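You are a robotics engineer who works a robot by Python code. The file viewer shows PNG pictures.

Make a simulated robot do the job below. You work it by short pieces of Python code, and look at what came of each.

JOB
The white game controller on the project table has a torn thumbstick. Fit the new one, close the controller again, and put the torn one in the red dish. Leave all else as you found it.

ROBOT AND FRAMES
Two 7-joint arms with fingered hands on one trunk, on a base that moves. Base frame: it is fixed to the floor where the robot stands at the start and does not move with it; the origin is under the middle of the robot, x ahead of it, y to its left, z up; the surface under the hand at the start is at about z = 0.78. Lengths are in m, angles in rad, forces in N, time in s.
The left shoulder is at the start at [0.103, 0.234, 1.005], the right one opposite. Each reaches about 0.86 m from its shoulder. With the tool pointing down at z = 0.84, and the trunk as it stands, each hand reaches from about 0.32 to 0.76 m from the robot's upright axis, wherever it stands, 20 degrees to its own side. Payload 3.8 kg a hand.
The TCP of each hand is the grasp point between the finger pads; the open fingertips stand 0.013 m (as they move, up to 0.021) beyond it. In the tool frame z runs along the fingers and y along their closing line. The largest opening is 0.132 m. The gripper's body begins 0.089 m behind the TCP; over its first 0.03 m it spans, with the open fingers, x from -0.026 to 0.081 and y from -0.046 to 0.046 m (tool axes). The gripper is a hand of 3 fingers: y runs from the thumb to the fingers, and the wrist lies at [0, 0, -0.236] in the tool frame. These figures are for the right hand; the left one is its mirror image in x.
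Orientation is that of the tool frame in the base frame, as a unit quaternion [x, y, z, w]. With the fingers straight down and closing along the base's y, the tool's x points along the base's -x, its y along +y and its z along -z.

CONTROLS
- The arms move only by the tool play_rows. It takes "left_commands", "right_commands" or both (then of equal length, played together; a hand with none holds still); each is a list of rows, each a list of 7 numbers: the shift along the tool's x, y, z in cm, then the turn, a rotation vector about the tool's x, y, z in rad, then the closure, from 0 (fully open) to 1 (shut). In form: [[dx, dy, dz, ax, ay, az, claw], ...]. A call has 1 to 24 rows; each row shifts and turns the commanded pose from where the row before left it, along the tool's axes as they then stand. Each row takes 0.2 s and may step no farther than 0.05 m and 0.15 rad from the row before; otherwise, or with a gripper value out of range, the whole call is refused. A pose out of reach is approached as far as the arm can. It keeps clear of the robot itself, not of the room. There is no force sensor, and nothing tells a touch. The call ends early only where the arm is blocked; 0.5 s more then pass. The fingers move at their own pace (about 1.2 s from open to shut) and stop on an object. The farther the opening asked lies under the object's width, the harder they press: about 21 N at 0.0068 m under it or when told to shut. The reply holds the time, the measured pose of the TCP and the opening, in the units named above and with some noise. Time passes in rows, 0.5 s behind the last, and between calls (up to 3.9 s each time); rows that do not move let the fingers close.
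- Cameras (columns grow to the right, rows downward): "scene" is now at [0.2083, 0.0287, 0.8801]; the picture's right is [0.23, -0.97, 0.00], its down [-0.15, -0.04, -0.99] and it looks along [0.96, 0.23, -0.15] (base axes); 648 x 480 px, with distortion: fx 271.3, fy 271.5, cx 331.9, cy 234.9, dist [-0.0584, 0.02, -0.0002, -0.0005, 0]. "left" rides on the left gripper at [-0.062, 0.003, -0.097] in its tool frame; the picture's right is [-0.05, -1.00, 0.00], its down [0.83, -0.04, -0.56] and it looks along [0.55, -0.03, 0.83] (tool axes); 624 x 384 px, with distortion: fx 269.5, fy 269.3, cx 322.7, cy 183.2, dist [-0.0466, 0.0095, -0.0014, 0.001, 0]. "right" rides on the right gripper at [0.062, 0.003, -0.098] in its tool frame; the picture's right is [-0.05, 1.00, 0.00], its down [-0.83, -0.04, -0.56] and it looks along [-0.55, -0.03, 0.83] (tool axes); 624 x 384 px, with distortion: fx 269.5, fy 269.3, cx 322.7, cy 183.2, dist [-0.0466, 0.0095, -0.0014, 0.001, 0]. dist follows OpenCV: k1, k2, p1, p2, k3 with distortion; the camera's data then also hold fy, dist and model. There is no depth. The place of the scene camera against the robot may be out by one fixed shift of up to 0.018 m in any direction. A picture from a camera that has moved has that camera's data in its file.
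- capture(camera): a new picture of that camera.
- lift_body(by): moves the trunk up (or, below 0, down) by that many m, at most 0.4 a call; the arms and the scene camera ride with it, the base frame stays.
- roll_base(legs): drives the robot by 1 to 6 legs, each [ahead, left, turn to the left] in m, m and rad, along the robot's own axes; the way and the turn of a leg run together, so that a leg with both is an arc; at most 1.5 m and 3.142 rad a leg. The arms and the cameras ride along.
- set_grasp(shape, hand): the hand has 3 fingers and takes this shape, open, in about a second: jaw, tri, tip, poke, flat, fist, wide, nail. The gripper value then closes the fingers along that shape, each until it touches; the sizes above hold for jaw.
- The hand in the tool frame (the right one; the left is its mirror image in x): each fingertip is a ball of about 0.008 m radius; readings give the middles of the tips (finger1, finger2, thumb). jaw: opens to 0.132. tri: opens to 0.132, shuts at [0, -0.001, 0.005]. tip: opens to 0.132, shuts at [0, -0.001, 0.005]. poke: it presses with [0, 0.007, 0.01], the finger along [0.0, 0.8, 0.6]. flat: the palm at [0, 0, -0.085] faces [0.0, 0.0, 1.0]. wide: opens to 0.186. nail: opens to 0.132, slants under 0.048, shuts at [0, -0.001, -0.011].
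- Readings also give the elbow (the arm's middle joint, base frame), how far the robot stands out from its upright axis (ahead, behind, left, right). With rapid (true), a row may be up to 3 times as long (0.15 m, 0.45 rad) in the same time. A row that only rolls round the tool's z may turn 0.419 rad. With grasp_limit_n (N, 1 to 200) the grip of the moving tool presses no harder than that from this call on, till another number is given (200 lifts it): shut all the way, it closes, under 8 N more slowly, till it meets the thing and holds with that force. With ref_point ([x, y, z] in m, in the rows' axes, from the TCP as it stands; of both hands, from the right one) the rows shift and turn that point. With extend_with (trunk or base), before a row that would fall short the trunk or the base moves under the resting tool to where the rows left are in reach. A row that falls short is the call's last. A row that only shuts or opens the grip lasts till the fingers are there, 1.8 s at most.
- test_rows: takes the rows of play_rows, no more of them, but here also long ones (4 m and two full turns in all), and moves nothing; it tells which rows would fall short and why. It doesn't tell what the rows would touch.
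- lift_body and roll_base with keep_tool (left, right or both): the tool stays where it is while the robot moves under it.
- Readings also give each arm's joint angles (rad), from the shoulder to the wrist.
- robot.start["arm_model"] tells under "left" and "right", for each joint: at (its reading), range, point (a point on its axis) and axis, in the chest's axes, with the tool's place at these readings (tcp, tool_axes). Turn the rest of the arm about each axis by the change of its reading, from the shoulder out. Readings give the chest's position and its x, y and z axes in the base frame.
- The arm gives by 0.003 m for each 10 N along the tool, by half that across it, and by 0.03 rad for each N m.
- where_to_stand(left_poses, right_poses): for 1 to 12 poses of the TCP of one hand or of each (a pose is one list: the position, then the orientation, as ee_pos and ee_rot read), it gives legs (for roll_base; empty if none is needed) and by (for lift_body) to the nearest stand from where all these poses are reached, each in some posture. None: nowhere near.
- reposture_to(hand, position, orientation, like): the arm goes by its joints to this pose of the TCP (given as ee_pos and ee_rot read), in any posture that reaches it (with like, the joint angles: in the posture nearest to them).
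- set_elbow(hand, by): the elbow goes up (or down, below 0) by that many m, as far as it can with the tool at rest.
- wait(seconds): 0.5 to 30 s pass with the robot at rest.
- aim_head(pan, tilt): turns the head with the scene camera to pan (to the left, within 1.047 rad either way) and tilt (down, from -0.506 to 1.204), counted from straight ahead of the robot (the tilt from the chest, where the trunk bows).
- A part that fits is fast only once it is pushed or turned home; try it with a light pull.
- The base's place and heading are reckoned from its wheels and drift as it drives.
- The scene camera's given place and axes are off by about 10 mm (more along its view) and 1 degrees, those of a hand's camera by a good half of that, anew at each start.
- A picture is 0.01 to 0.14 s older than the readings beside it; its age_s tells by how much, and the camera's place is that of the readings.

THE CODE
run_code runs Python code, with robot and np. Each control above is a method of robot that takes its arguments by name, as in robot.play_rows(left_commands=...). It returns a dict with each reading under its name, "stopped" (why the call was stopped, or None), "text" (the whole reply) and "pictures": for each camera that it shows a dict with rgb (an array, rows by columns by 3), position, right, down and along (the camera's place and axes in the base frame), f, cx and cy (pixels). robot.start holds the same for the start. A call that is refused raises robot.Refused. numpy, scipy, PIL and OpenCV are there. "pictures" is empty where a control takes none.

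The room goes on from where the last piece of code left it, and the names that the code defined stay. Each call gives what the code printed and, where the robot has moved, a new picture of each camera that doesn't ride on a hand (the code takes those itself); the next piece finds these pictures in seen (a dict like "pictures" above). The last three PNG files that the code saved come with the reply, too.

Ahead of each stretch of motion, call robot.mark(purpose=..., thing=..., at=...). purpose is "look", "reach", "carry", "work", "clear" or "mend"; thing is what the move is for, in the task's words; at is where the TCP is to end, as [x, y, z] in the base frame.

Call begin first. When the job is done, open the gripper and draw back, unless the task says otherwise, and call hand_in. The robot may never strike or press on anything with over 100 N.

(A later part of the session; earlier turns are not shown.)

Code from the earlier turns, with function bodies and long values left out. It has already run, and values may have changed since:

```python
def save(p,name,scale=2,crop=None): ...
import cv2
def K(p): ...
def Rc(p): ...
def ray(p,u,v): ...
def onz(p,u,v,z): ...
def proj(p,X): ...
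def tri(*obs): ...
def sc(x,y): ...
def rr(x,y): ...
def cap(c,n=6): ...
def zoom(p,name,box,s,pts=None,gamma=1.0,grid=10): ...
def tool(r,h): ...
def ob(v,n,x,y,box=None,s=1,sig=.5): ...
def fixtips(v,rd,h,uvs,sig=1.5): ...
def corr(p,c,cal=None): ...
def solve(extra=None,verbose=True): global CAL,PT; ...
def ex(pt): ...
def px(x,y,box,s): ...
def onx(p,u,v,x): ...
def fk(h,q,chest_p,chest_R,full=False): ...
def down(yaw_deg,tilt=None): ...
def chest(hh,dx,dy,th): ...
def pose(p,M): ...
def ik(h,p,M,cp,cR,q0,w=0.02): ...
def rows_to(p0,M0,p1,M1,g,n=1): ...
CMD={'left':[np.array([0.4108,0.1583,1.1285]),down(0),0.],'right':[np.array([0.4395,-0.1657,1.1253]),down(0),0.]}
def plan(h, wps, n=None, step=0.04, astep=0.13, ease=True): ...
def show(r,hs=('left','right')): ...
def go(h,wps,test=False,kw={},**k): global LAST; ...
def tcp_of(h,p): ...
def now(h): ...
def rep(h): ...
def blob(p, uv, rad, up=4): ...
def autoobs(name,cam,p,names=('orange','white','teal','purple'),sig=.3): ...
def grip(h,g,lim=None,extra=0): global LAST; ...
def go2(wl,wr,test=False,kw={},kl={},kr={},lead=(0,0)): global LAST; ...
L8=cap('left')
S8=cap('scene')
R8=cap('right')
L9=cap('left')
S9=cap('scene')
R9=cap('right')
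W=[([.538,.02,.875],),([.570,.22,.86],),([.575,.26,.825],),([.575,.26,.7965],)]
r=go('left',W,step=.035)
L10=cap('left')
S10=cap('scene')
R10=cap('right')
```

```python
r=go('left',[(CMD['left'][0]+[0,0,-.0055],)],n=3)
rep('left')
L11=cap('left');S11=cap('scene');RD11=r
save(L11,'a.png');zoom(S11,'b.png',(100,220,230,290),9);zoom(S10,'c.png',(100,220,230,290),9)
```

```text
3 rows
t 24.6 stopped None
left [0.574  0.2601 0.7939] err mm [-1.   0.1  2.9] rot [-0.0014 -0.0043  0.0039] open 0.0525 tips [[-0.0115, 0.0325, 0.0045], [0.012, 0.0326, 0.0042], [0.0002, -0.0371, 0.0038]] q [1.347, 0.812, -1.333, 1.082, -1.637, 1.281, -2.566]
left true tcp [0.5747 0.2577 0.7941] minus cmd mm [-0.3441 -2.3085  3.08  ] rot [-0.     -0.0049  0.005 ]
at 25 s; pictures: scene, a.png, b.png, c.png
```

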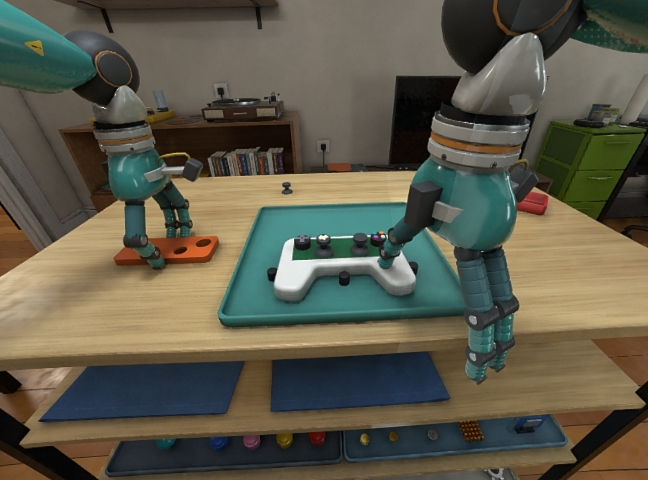

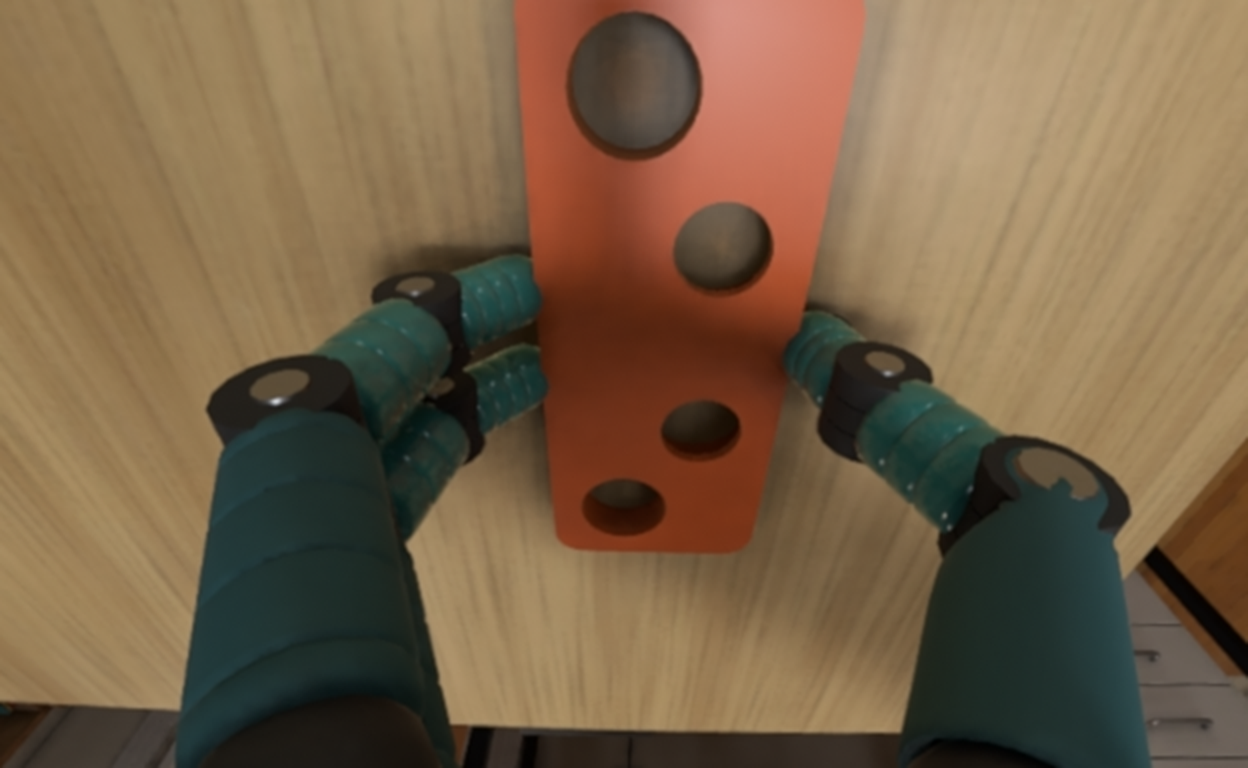

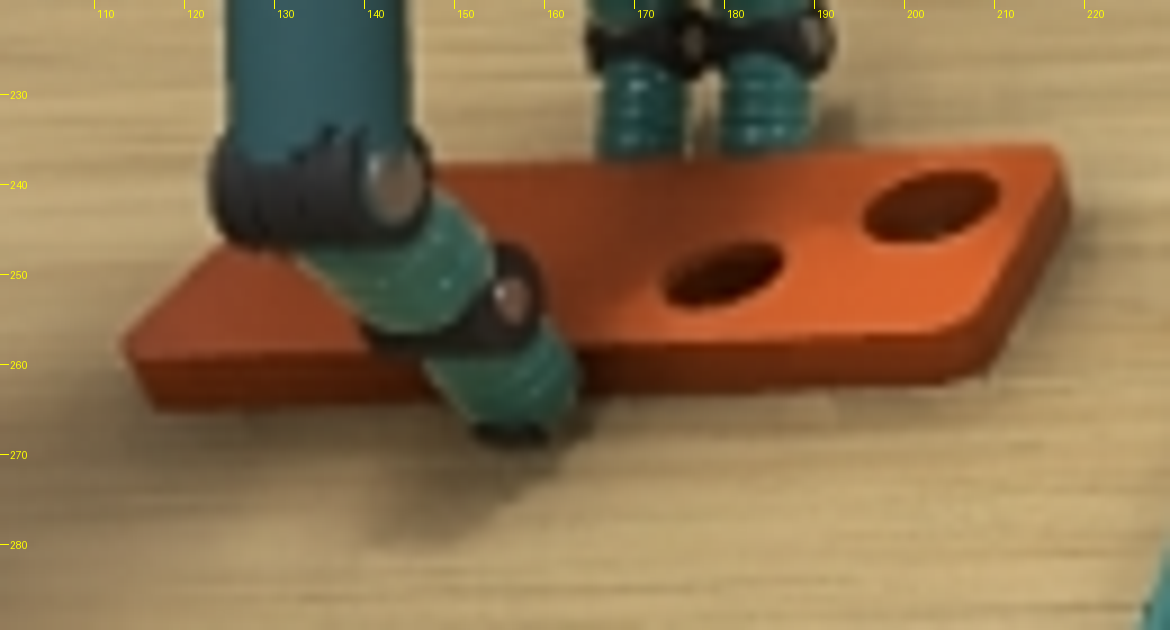

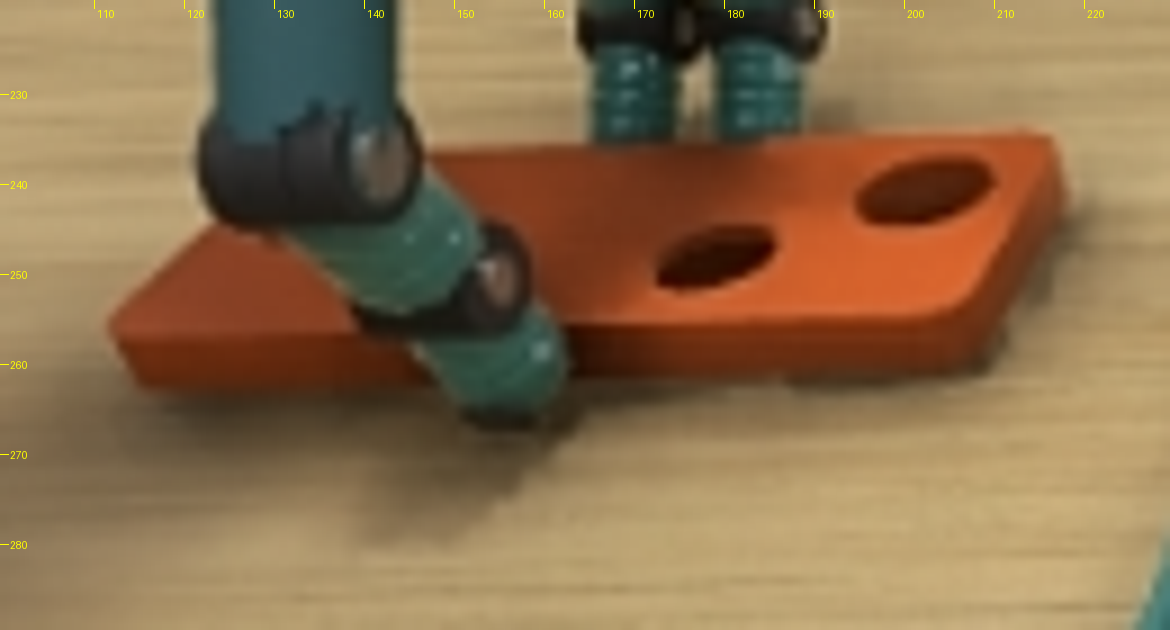

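```python
robot.mark(purpose="clear",thing="faceplate of the white game controller",at=[.575,.26,.83])
r=robot.play_rows(left_commands=[[0,0,-.15,0,0,0,.46],[0,0,0,0,0,0,.46]]);CMD['left'][0]=CMD['left'][0]+[0,0,.0015];CMD['left'][2]=.46;show(r,['left'])
L12=cap('left');RD12=r
robot.mark(purpose="reach",thing="torn thumbstick",at=[.522,.014,.837])
W=[([.574,.255,.835],None,.46),([.560,.19,.875],None,.55),([.526,.035,.885],None,.74),([.5225,.0145,.868],None,.76)]
r=go('left',W)
rep('left');rep('right')
L13=cap('left');S13=cap('scene');R13=cap('right');RD13=r
save(L12,'a.png');save(L13,'b.png');zoom(S13,'c.png',(260,170,460,320),6)
```

```text
t 25.4 stopped None
left [0.5745 0.2591 0.7933] err mm [-0.5 -0.9  0.8] rot [ 0.     -0.0028  0.0039] open 0.0616 tips [[-0.012, 0.0371, 0.0048], [0.0128, 0.0374, 0.0052], [-0.0003, -0.0419, 0.0037]] q [1.347, 0.817, -1.335, 1.089, -1.639, 1.283, -2.559]
9 rows
t 27.7 stopped None
left [0.5221 0.0152 0.8702] err mm [-0.4  0.7  2.2] rot [ 0.0043 -0.0014  0.0039] open 0.0322 tips [[-0.0124, 0.0255, 0.0056], [0.0121, 0.023, 0.0042], [-0.0003, -0.023, 0.0039]] q [1.574, 0.471, -1.34, 1.23, -1.656, 1.447, -2.035]
left true tcp [0.5203 0.0144 0.8692] minus cmd mm [-2.1846 -0.097   1.2349] rot [ 0.0022 -0.0014  0.005 ]
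right true tcp [ 0.4259 -0.0931  0.8176] minus cmd mm [2.8614 0.5901 8.6056] rot [ 0.0174 -0.0481 -0.0032]
at 28 s; pictures: scene, a.png, b.png, c.png
```

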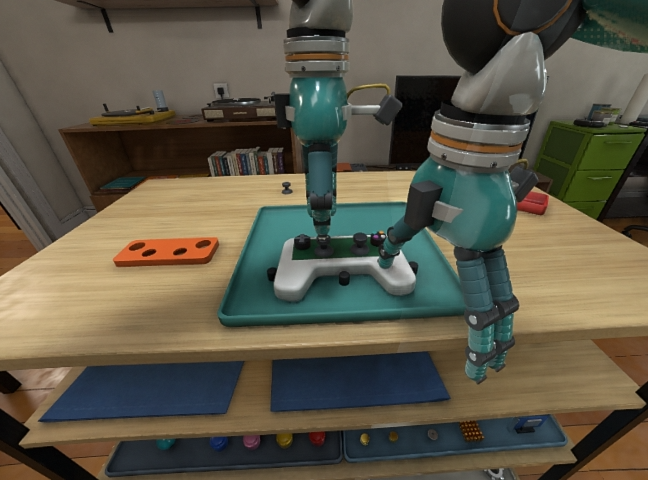

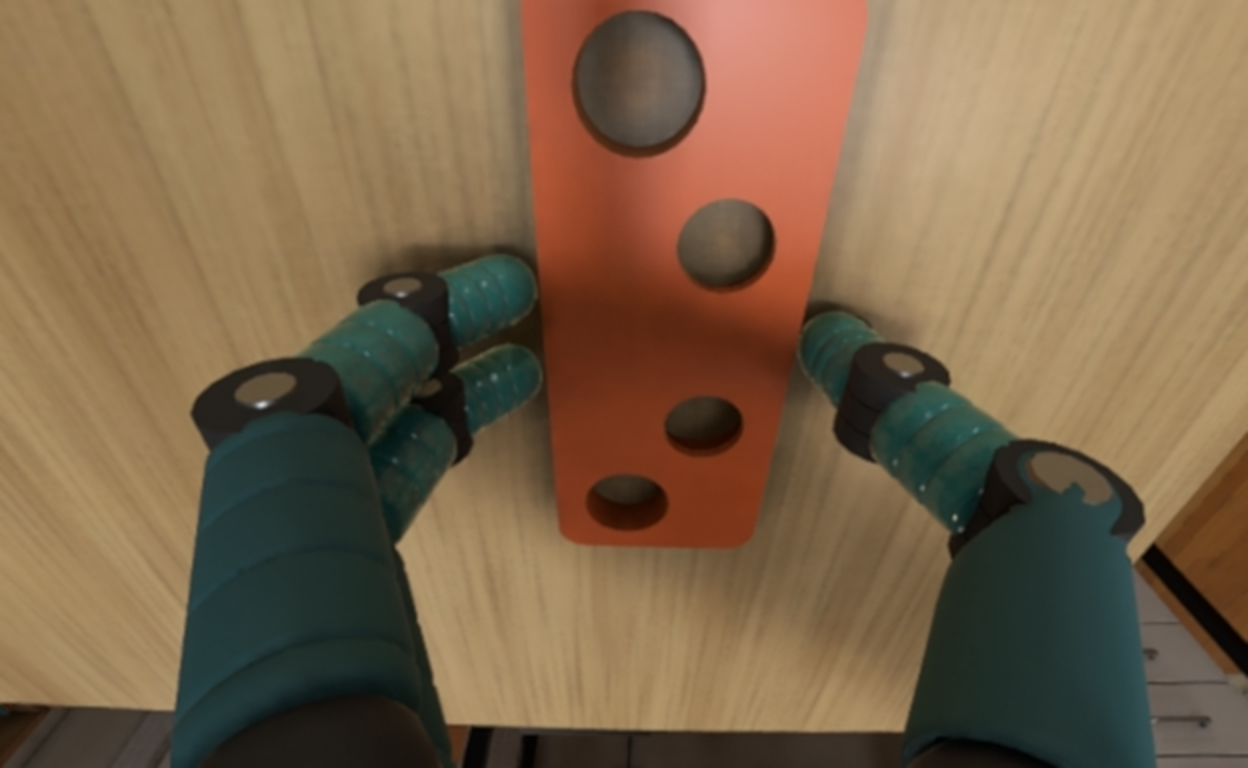

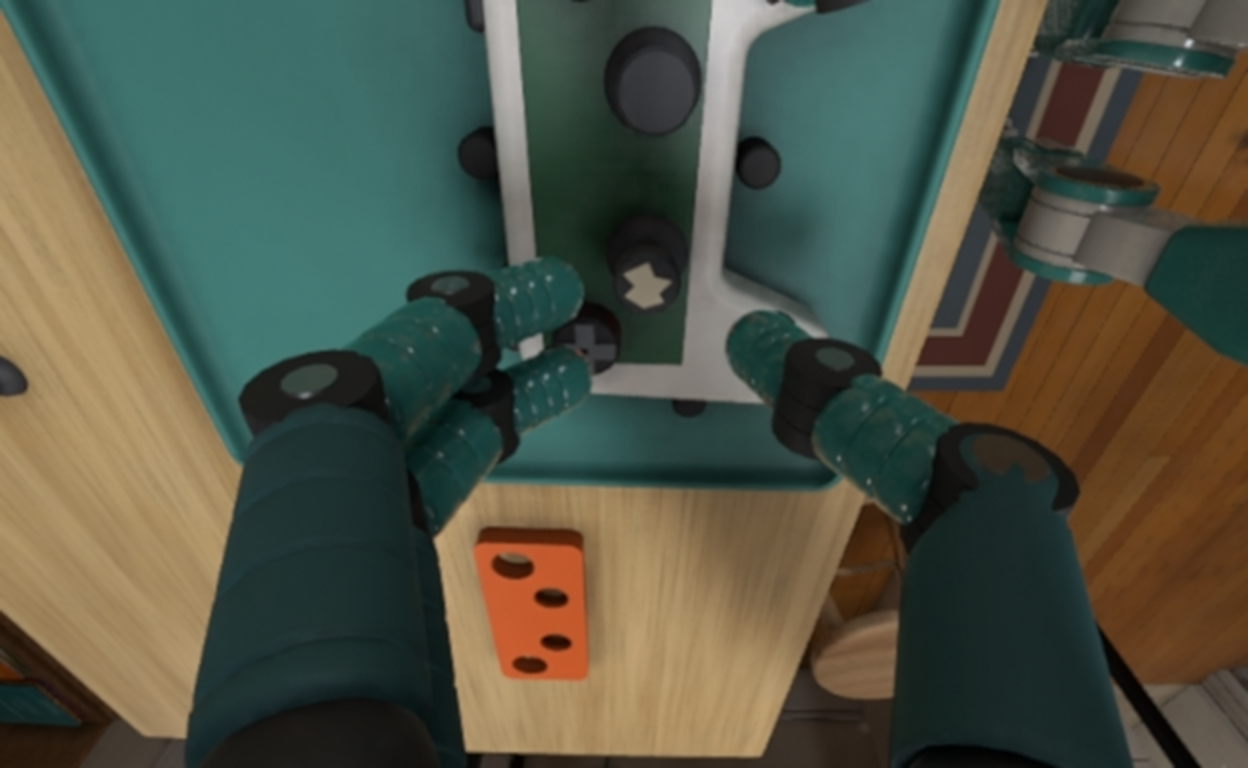

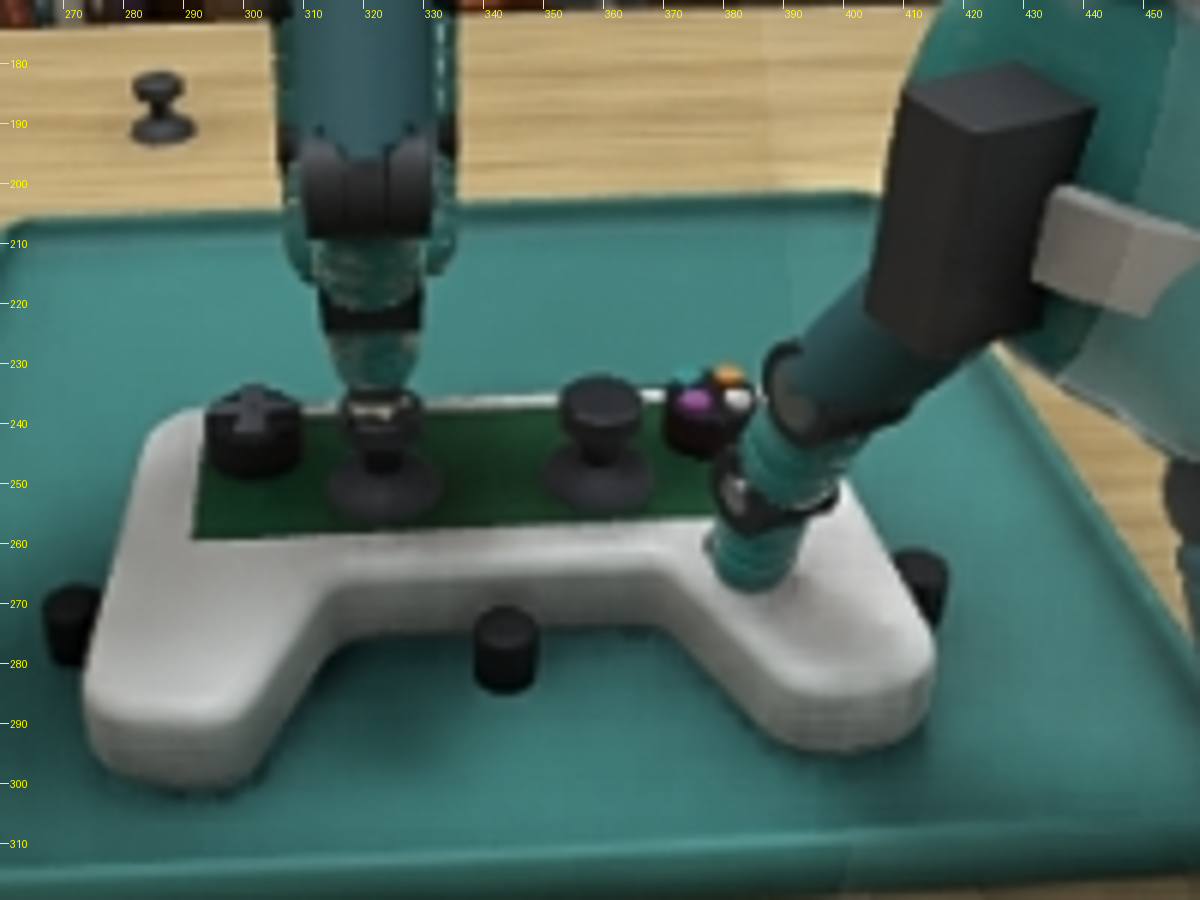

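```python
zoom(L13,'a.png',(250,0,400,200),6,gamma=.5,pts=proj(corr(L13,'left'),[PT[n] for n in('capR','capL','dpad','pegN')]))
for a,b in((R8,R9),(R9,R10),(R10,R13)):
    g=lambda p:cv2.cvtColor(p['rgb'].astype(np.float32),cv2.COLOR_RGB2GRAY)[20:110,130:360]
    print(cv2.phaseCorrelate(g(a),g(b)),(b['position']-a['position'])*1000)
```

```text
((0.1165643022510352, 0.06876716164459395), 0.9578446510103014) [ 0.5  0.2 -0.1]
((0.3322102112341696, -0.035417346465465016), 0.88302629771056) [1.1 0.7 0.9]
((0.5812376355575992, -0.33940515430204243), 0.9120113842575638) [0.4 0.2 0.2]
at 28 s; pictures: a.png
```

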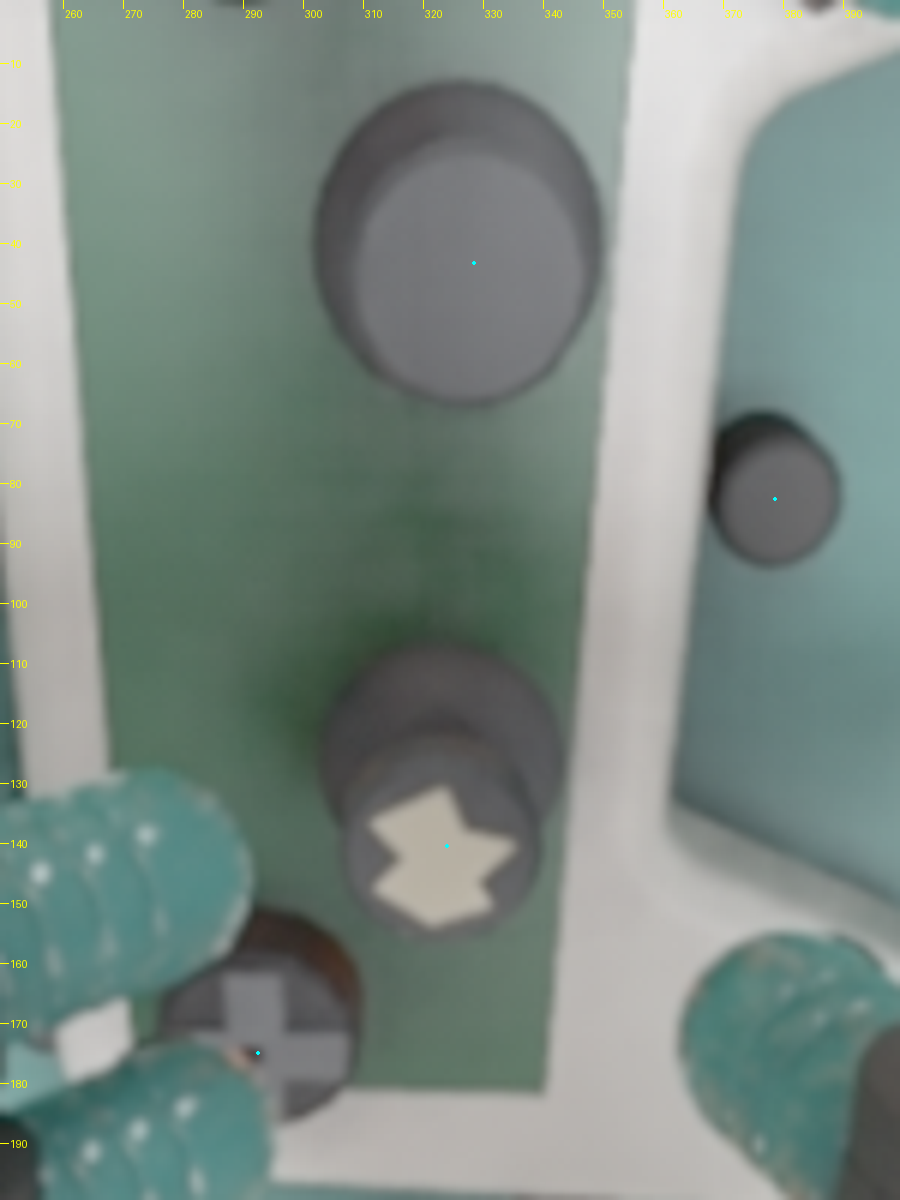

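```python
c=onz(corr(L13,'left'),*px(442,852,(250,0),6),.8356);t,M=now('left');print(c,t)
d=np.array([c[0],c[1],.837])-.0021*M[:,1]-t;print(d)
r=go('left',[(CMD['left'][0]+d*[1,1,.5],None,.78),(CMD['left'][0]+d,None,.78)],n=4)
rep('left')
L14=cap('left');S14=cap('scene');R14=cap('right');RD14=r
zoom(L14,'a.png',(240,20,420,240),5,gamma=.5);zoom(S14,'b.png',(280,200,400,280),10,gamma=.7);zoom(R14,'c.png',(0,150,200,330),5,gamma=.6)
```

```text
[0.524  0.0138 0.8356] [0.5203 0.0144 0.8692]
[ 0.0015 -0.0007 -0.0322]
4 rows
t 28.9 stopped None
left [0.5211 0.0135 0.8357] err mm [-2.9446 -0.3446 -0.0619] rot [0.0014 0.0014 0.0039] open 0.028 tips [[-0.0115, 0.0229, 0.0051], [0.012, 0.0218, 0.0056], [0.0, -0.0234, 0.0034]] q [1.532, 0.438, -1.365, 1.182, -1.686, 1.398, -2.056]
left true tcp [0.5206 0.0139 0.8367] minus cmd mm [-3.4664  0.0942  0.9731] rot [ 0.0005 -0.0007  0.0045]
at 29 s; pictures: scene, a.png, b.png, c.png
```

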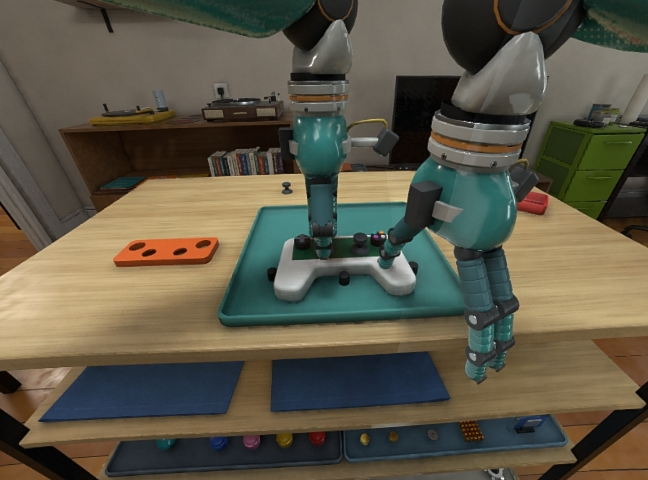

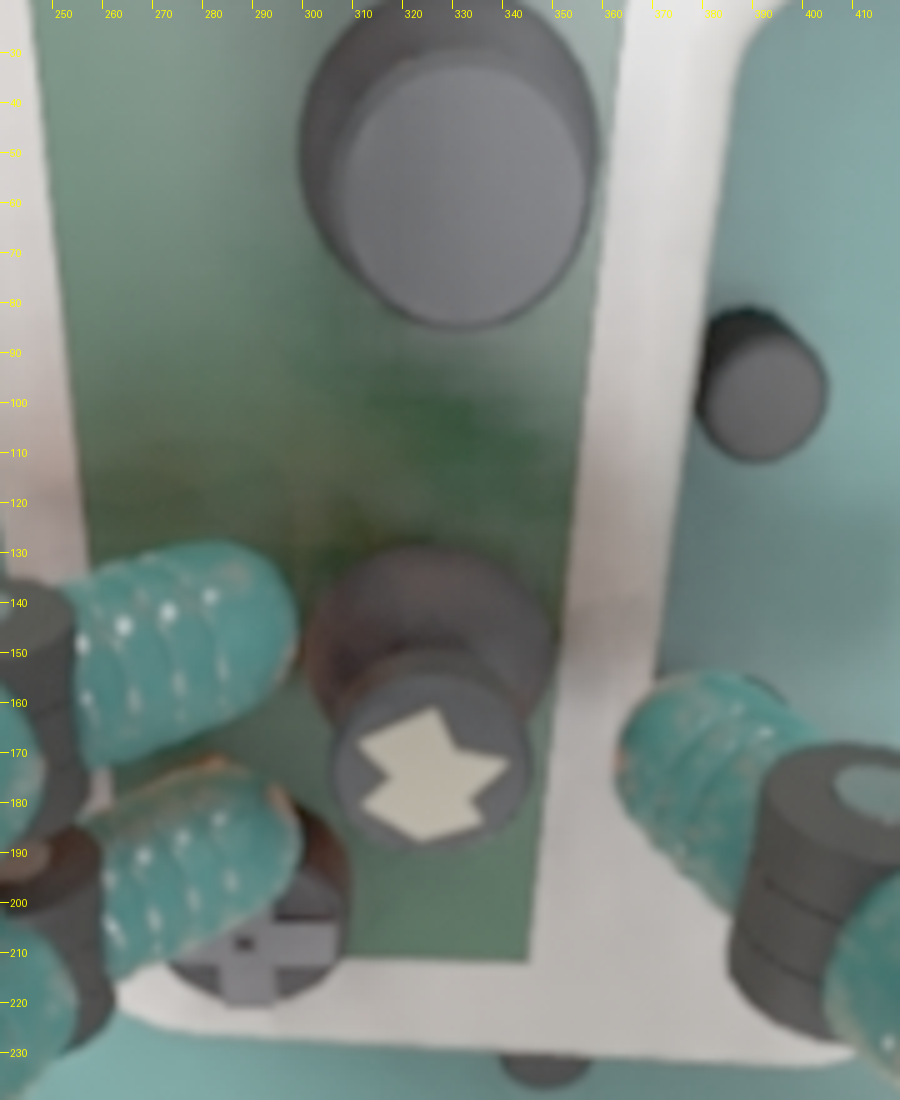

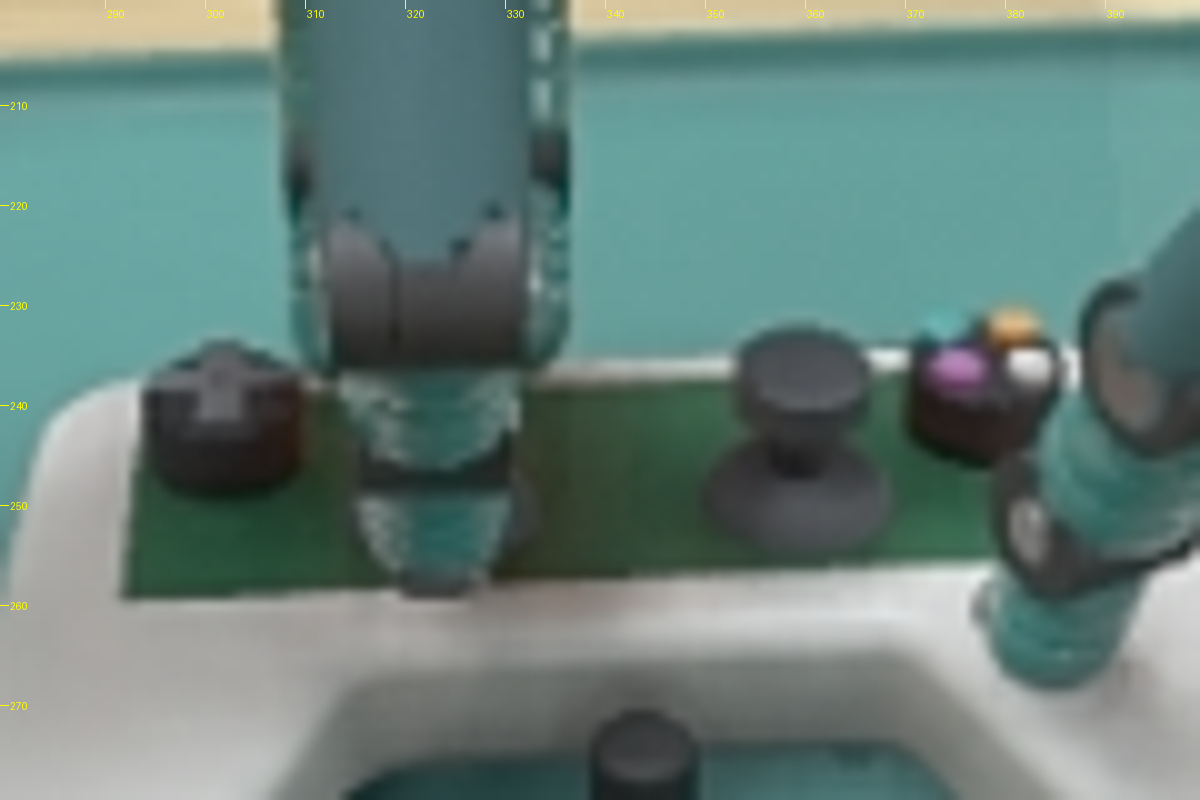

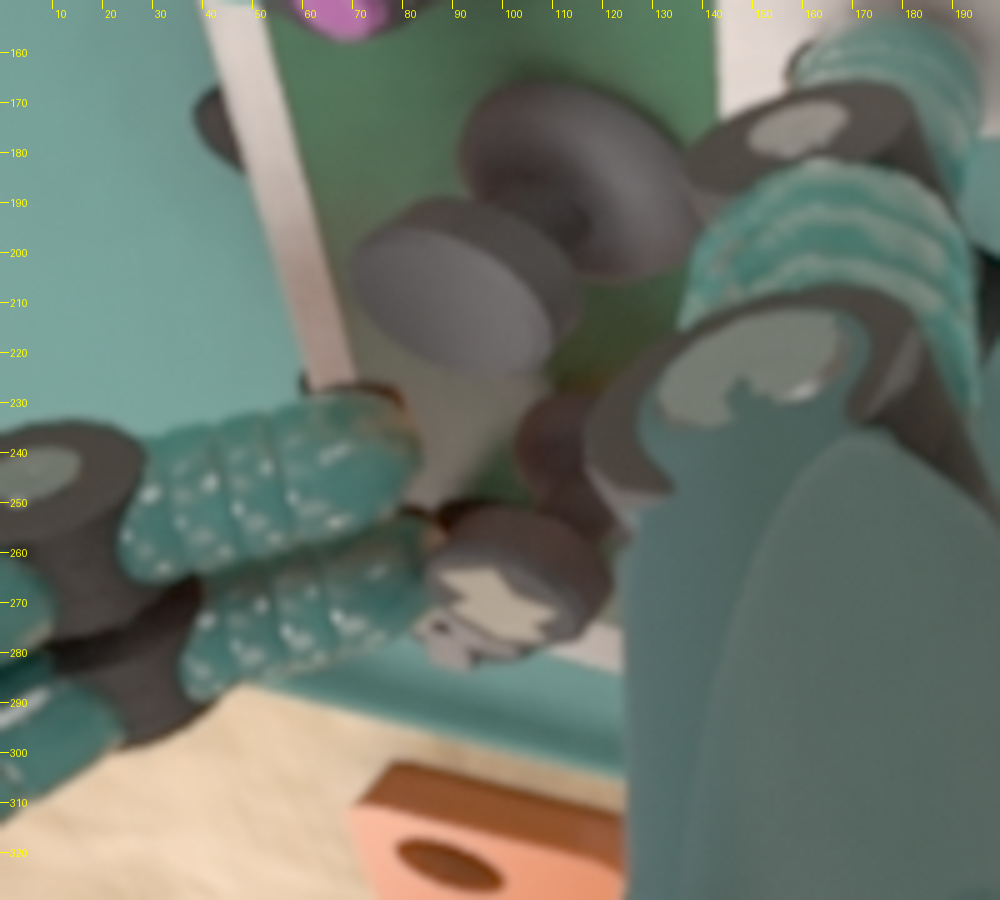

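```python
r=grip('left',1.,16,extra=1)
rep('left')
L15=cap('left');S15=cap('scene');R15=cap('right');RD15=r
zoom(L15,'a.png',(240,20,420,240),5,gamma=.5);zoom(R15,'c.png',(0,150,200,330),5,gamma=.6)
```

```text
t 30.3 stopped None
left [0.5214 0.0135 0.836 ] err mm [-2.6446 -0.3446  0.2381] rot [0.     0.     0.0039] open 0.0098 tips [[-0.0125, 0.0131, 0.0047], [0.0117, 0.0113, 0.0051], [0.0009, -0.0139, 0.0039]] q [1.532, 0.438, -1.365, 1.18, -1.684, 1.398, -2.058]
left true tcp [0.521  0.0139 0.8371] minus cmd mm [-3.0543  0.0472  1.3393] rot [ 0.0001 -0.0008  0.0046]
at 30 s; pictures: scene, a.png, c.png
```

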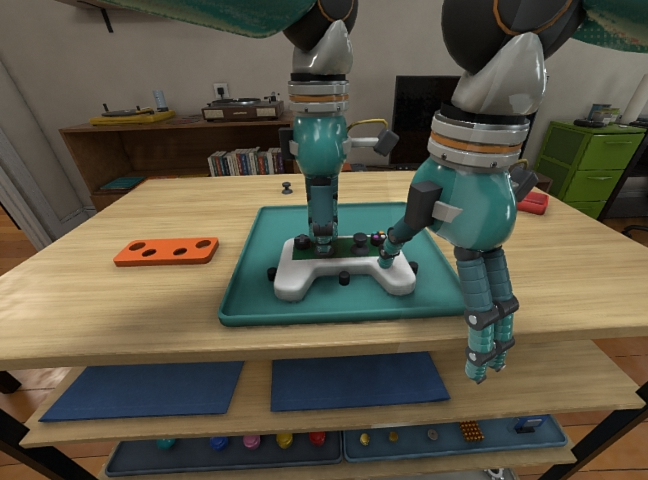

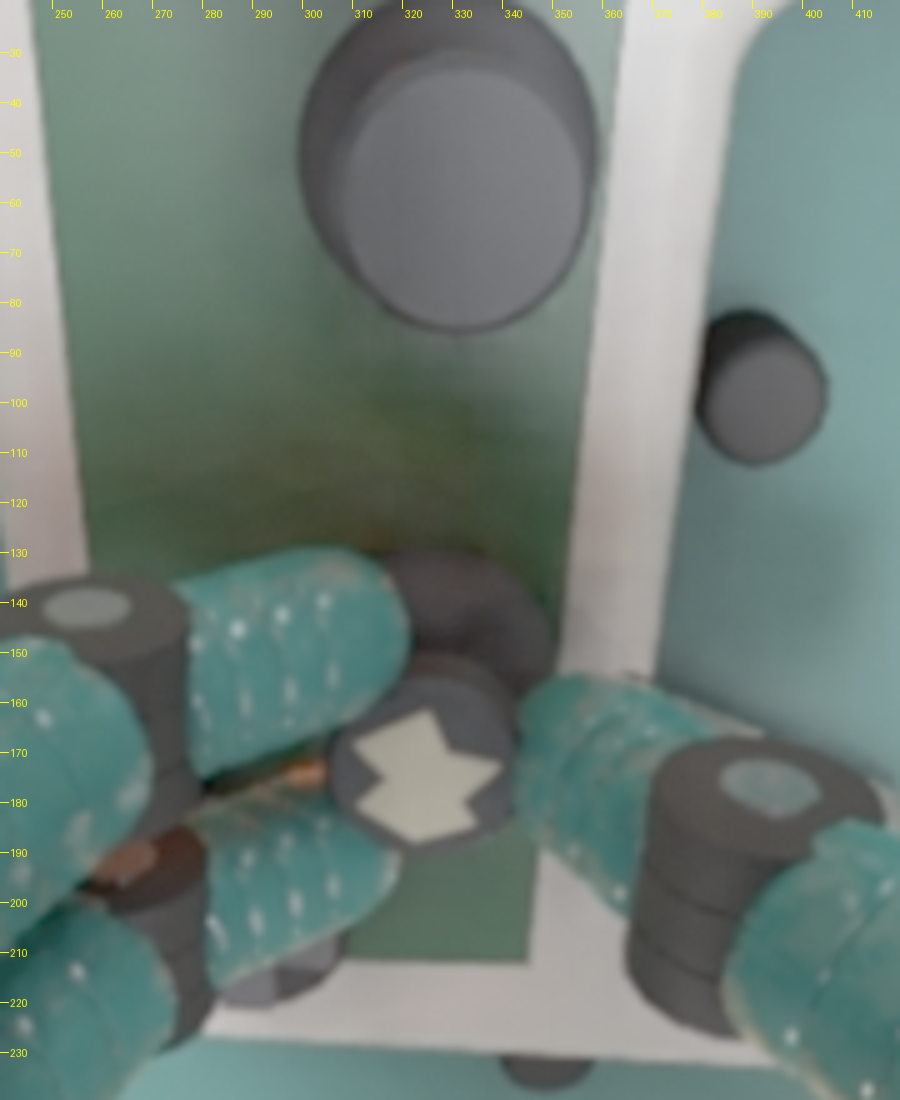

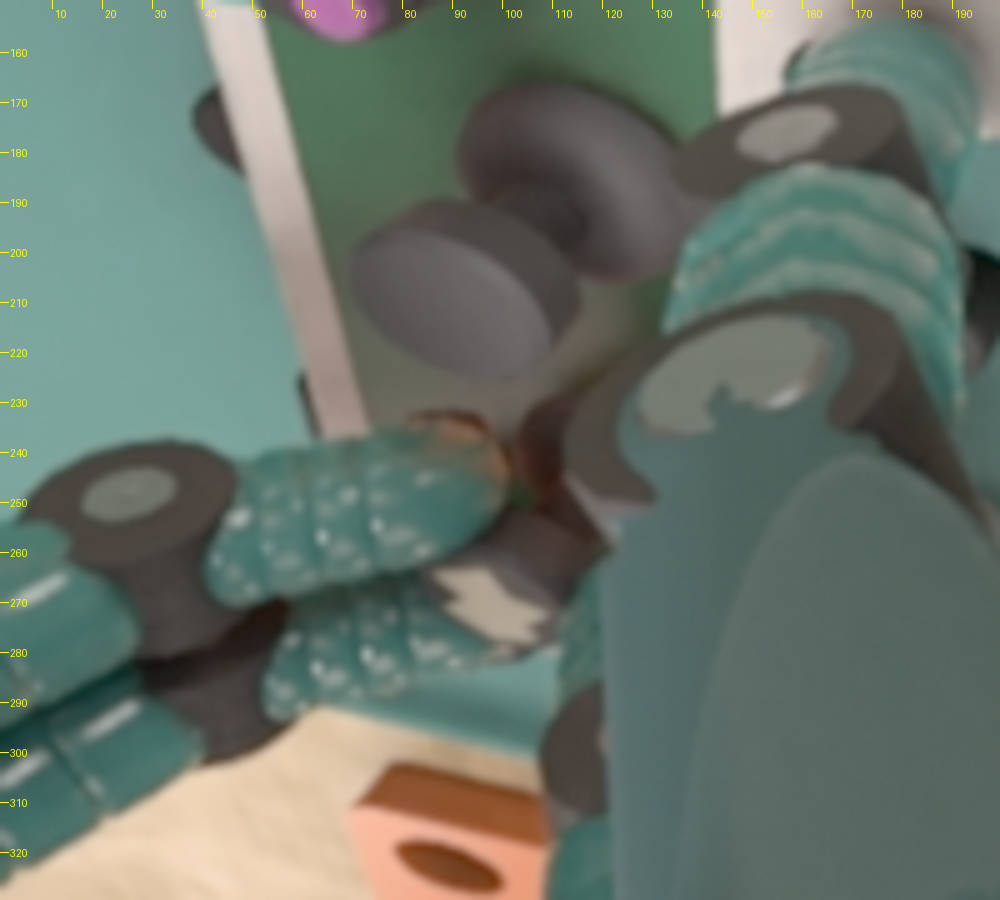

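```python
STICK_HOME=now('left');STICK_CMD=CMD['left'][0].copy()
robot.mark(purpose="work",thing="torn thumbstick",at=[.521,.014,.87])
r=go('left',[(CMD['left'][0]+[0,0,.012],)],n=5)
rep('left');rep('right')
L16=cap('left');S16=cap('scene');R16=cap('right');RD16=r
zoom(L16,'a.png',(240,20,420,240),5,gamma=.5);zoom(S16,'b.png',(260,190,460,320),6);zoom(R16,'c.png',(0,150,200,330),5,gamma=.6)
```

```text
5 rows
t 31.7 stopped None
left [0.5236 0.0136 0.848 ] err mm [-0.4446 -0.2446  0.2381] rot [0.     0.     0.0039] open 0.0089 tips [[-0.0123, 0.0121, 0.0051], [0.0117, 0.0113, 0.0051], [0.0009, -0.0139, 0.0039]] q [1.548, 0.445, -1.356, 1.189, -1.674, 1.414, -2.054]
left true tcp [0.5228 0.0136 0.8494] minus cmd mm [-1.2656 -0.2762  1.6062] rot [-0.0002 -0.003   0.0048]
right true tcp [ 0.4261 -0.0928  0.8181] minus cmd mm [3.1347 0.941  9.0953] rot [ 0.0186 -0.047  -0.0045]
at 32 s; pictures: scene, a.png, b.png, c.png
```

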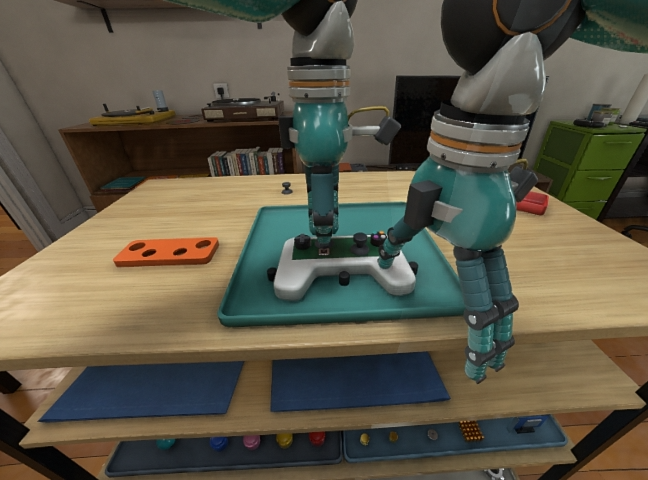

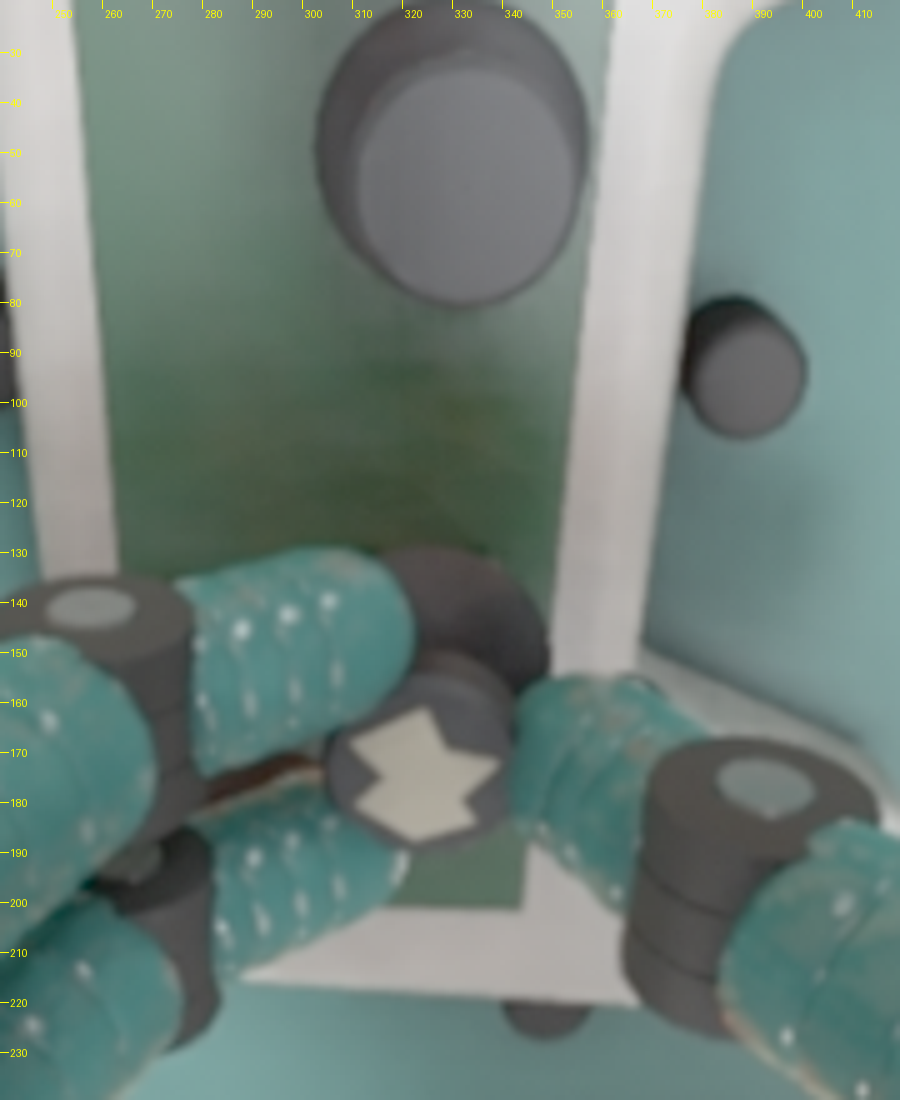

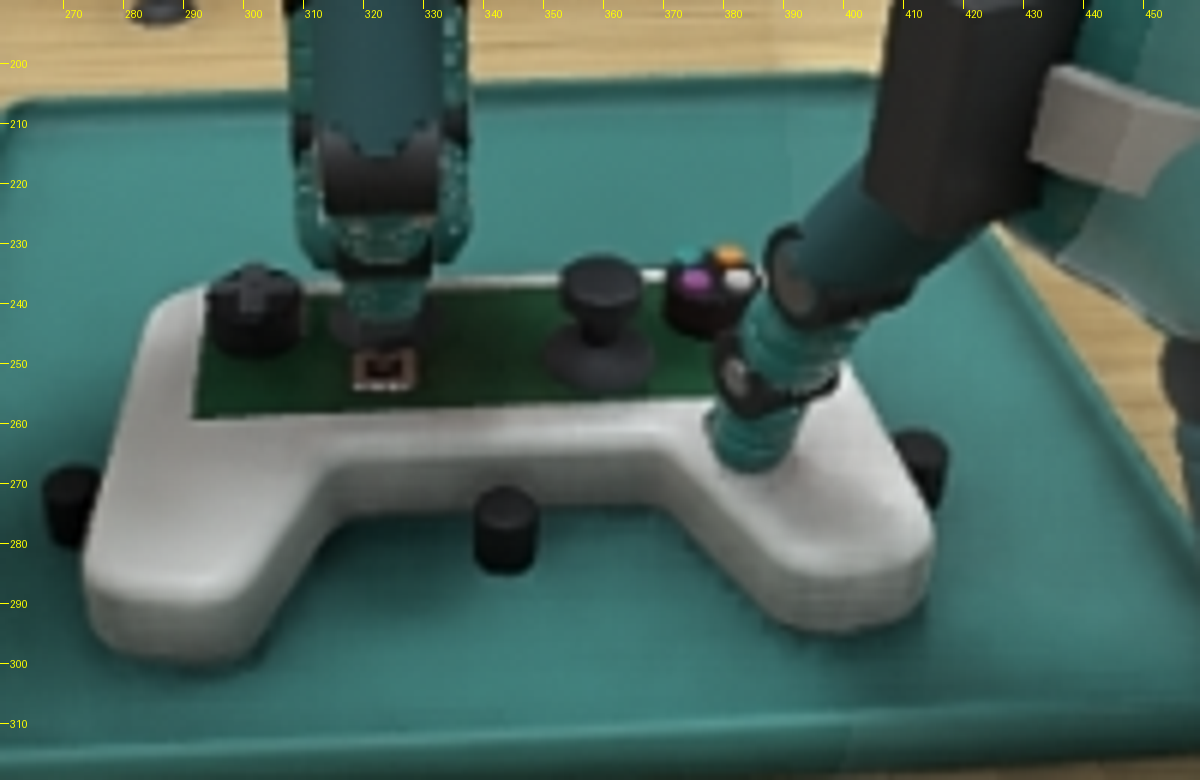

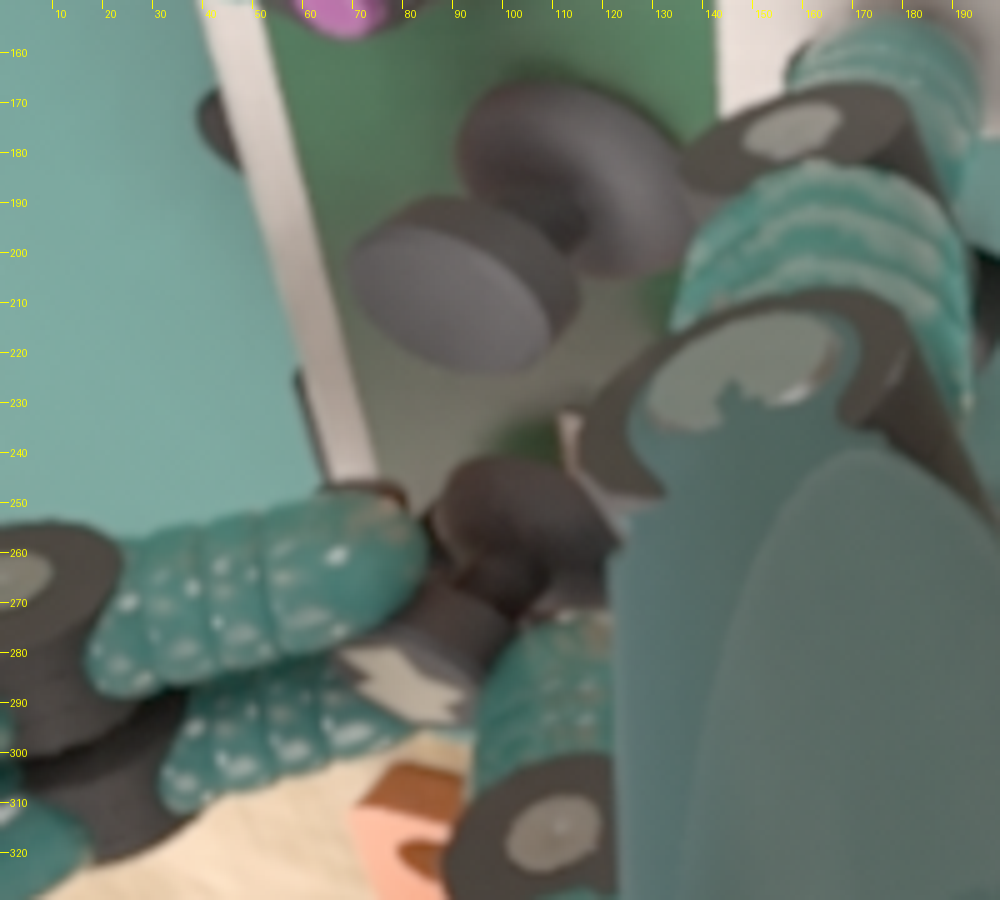

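```python
robot.mark(purpose="clear",thing="white game controller",at=[.39,-.28,.93])
Wl=[(CMD['left'][0]+[0,0,.042],)]
Wr=[([.420,-.100,.86],),([.39,-.28,.93],down(90))]
go2(Wl,Wr,test=True,kl=dict(n=4))
r=go2(Wl,Wr,kl=dict(n=4))
rep('left')
L17=cap('left');S17=cap('scene');RD17=r
zoom(L17,'a.png',(250,0,400,200),6,gamma=.5);zoom(S17,'b.png',(280,200,400,280),11,gamma=.7)
for dx,dy,th in[(.084,-.043,-36),(.095,-.015,-36)]:
    cp,cR=chest(.172,dx,dy,th);print('--',dx,dy,th)
    for n,p,M in[('post',[.5236,.013,.837],down(-88.6)),('post+',[.5236,.013,.89],down(-88.6)),('platefit',[.535,-.011,.825],down(-88.6)),('plate',[.575,.26,.793],down(-88.6)),('new',[.8146,.102,.803],down(-88.6)),('dish',[.712,-.381,.81],down(-135,[-21,-21,0]))]:
        q,e=ik('left',np.array(p),M,cp,cR,np.array(r['left_joint angles']));print(n,q.round(2),round(e,4),fk('left',q,cp,cR,True)[2][3],M[:,2])
```

```text
8 every row is in reach
left fingertips at the last pose, as now bent (base frame): [[0.535, 0.002, 0.886], [0.535, 0.026, 0.886], [0.51, 0.013, 0.887]]
right fingertips at the last pose, as now bent (base frame): [[0.316, -0.293, 0.926], [0.316, -0.269, 0.926], [0.465, -0.281, 0.927]]
8 rows
t 34.2 stopped None
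left [0.5249 0.0135 0.8915] err mm [ 0.8554 -0.3446  1.7381] rot [0.     0.     0.0039] open 0.0089 tips [[-0.0123, 0.0121, 0.0051], [0.0117, 0.0113, 0.0051], [0.0009, -0.0139, 0.0039]] q [1.609, 0.483, -1.323, 1.237, -1.63, 1.478, -2.035]
right [ 0.3891 -0.279   0.9288] err mm [-0.9  1.  -1.2] rot [0.0028 0.0028 0.    ] open 0.1317 tips [[0.0125, 0.0739, 0.0044], [-0.0121, 0.0744, 0.0056], [0.0003, -0.0749, 0.0035]] q [1.22, 1.388, -1.035, 2.105, 1.566, -1.497, -2.143]
left true tcp [0.5236 0.0126 0.8933] minus cmd mm [-0.448  -1.2647  3.5279] rot [-0.0001  0.0001  0.0046]
-- 0.084 -0.043 -36
post [ 1.23  1.51 -1.44  2.28 -1.8   1.15 -1.39] 0.0 [0.5366 0.2838 1.1998] [ 0.  0. -1.]
post+ [ 1.3   1.59 -1.35  2.33 -1.66  1.24 -1.43] 0.0 [0.5271 0.2955 1.2247] [ 0.  0. -1.]
platefit [ 1.21  1.42 -1.4   2.19 -1.81  1.19 -1.4 ] 0.0 [0.5474 0.2634 1.1797] [ 0.  0. -1.]
plate [ 1.13  1.98 -1.86  2.03 -1.58  0.64 -2.23] 0.0 [0.4405 0.3778 1.2691] [ 0.  0. -1.]
new [ 1.13  1.23 -1.24  0.94 -1.44  1.23 -2.57] 0.0 [0.559  0.2243 1.1352] [ 0.  0. -1.]
dish [ 1.47  0.46 -1.44  0.82 -1.93  0.83 -2.46] 0.0 [ 0.523  -0.0336  1.1057] [ 0.3503 -0.3503 -0.8686]
-- 0.095 -0.015 -36
post [ 1.22  1.42 -1.38  2.27 -1.82  1.22 -1.31] 0.0 [0.5593 0.2895 1.1816] [ 0.  0. -1.]
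post+ [ 1.34  1.49 -1.35  2.32 -1.67  1.28 -1.34] 0.0 [0.5537 0.2975 1.2138] [ 0.  0. -1.]
platefit [ 1.21  1.33 -1.37  2.18 -1.82  1.24 -1.33] 0.0 [0.5676 0.2679 1.1644] [ 0.  0. -1.]
plate [ 1.13  1.95 -1.82  2.1  -1.69  0.67 -2.07] 0.0 [0.458  0.4021 1.2651] [ 0.  0. -1.]
new [ 1.16  1.22 -1.26  1.01 -1.47  1.23 -2.47] 0.0 [0.5719 0.2469 1.1371] [ 0.  0. -1.]
dish [ 1.5   0.34 -1.44  0.65 -1.88  0.82 -2.52] 0.0 [ 0.5111 -0.0378  1.1028] [ 0.3503 -0.3503 -0.8686]
at 34 s; pictures: scene, a.png, b.png
```

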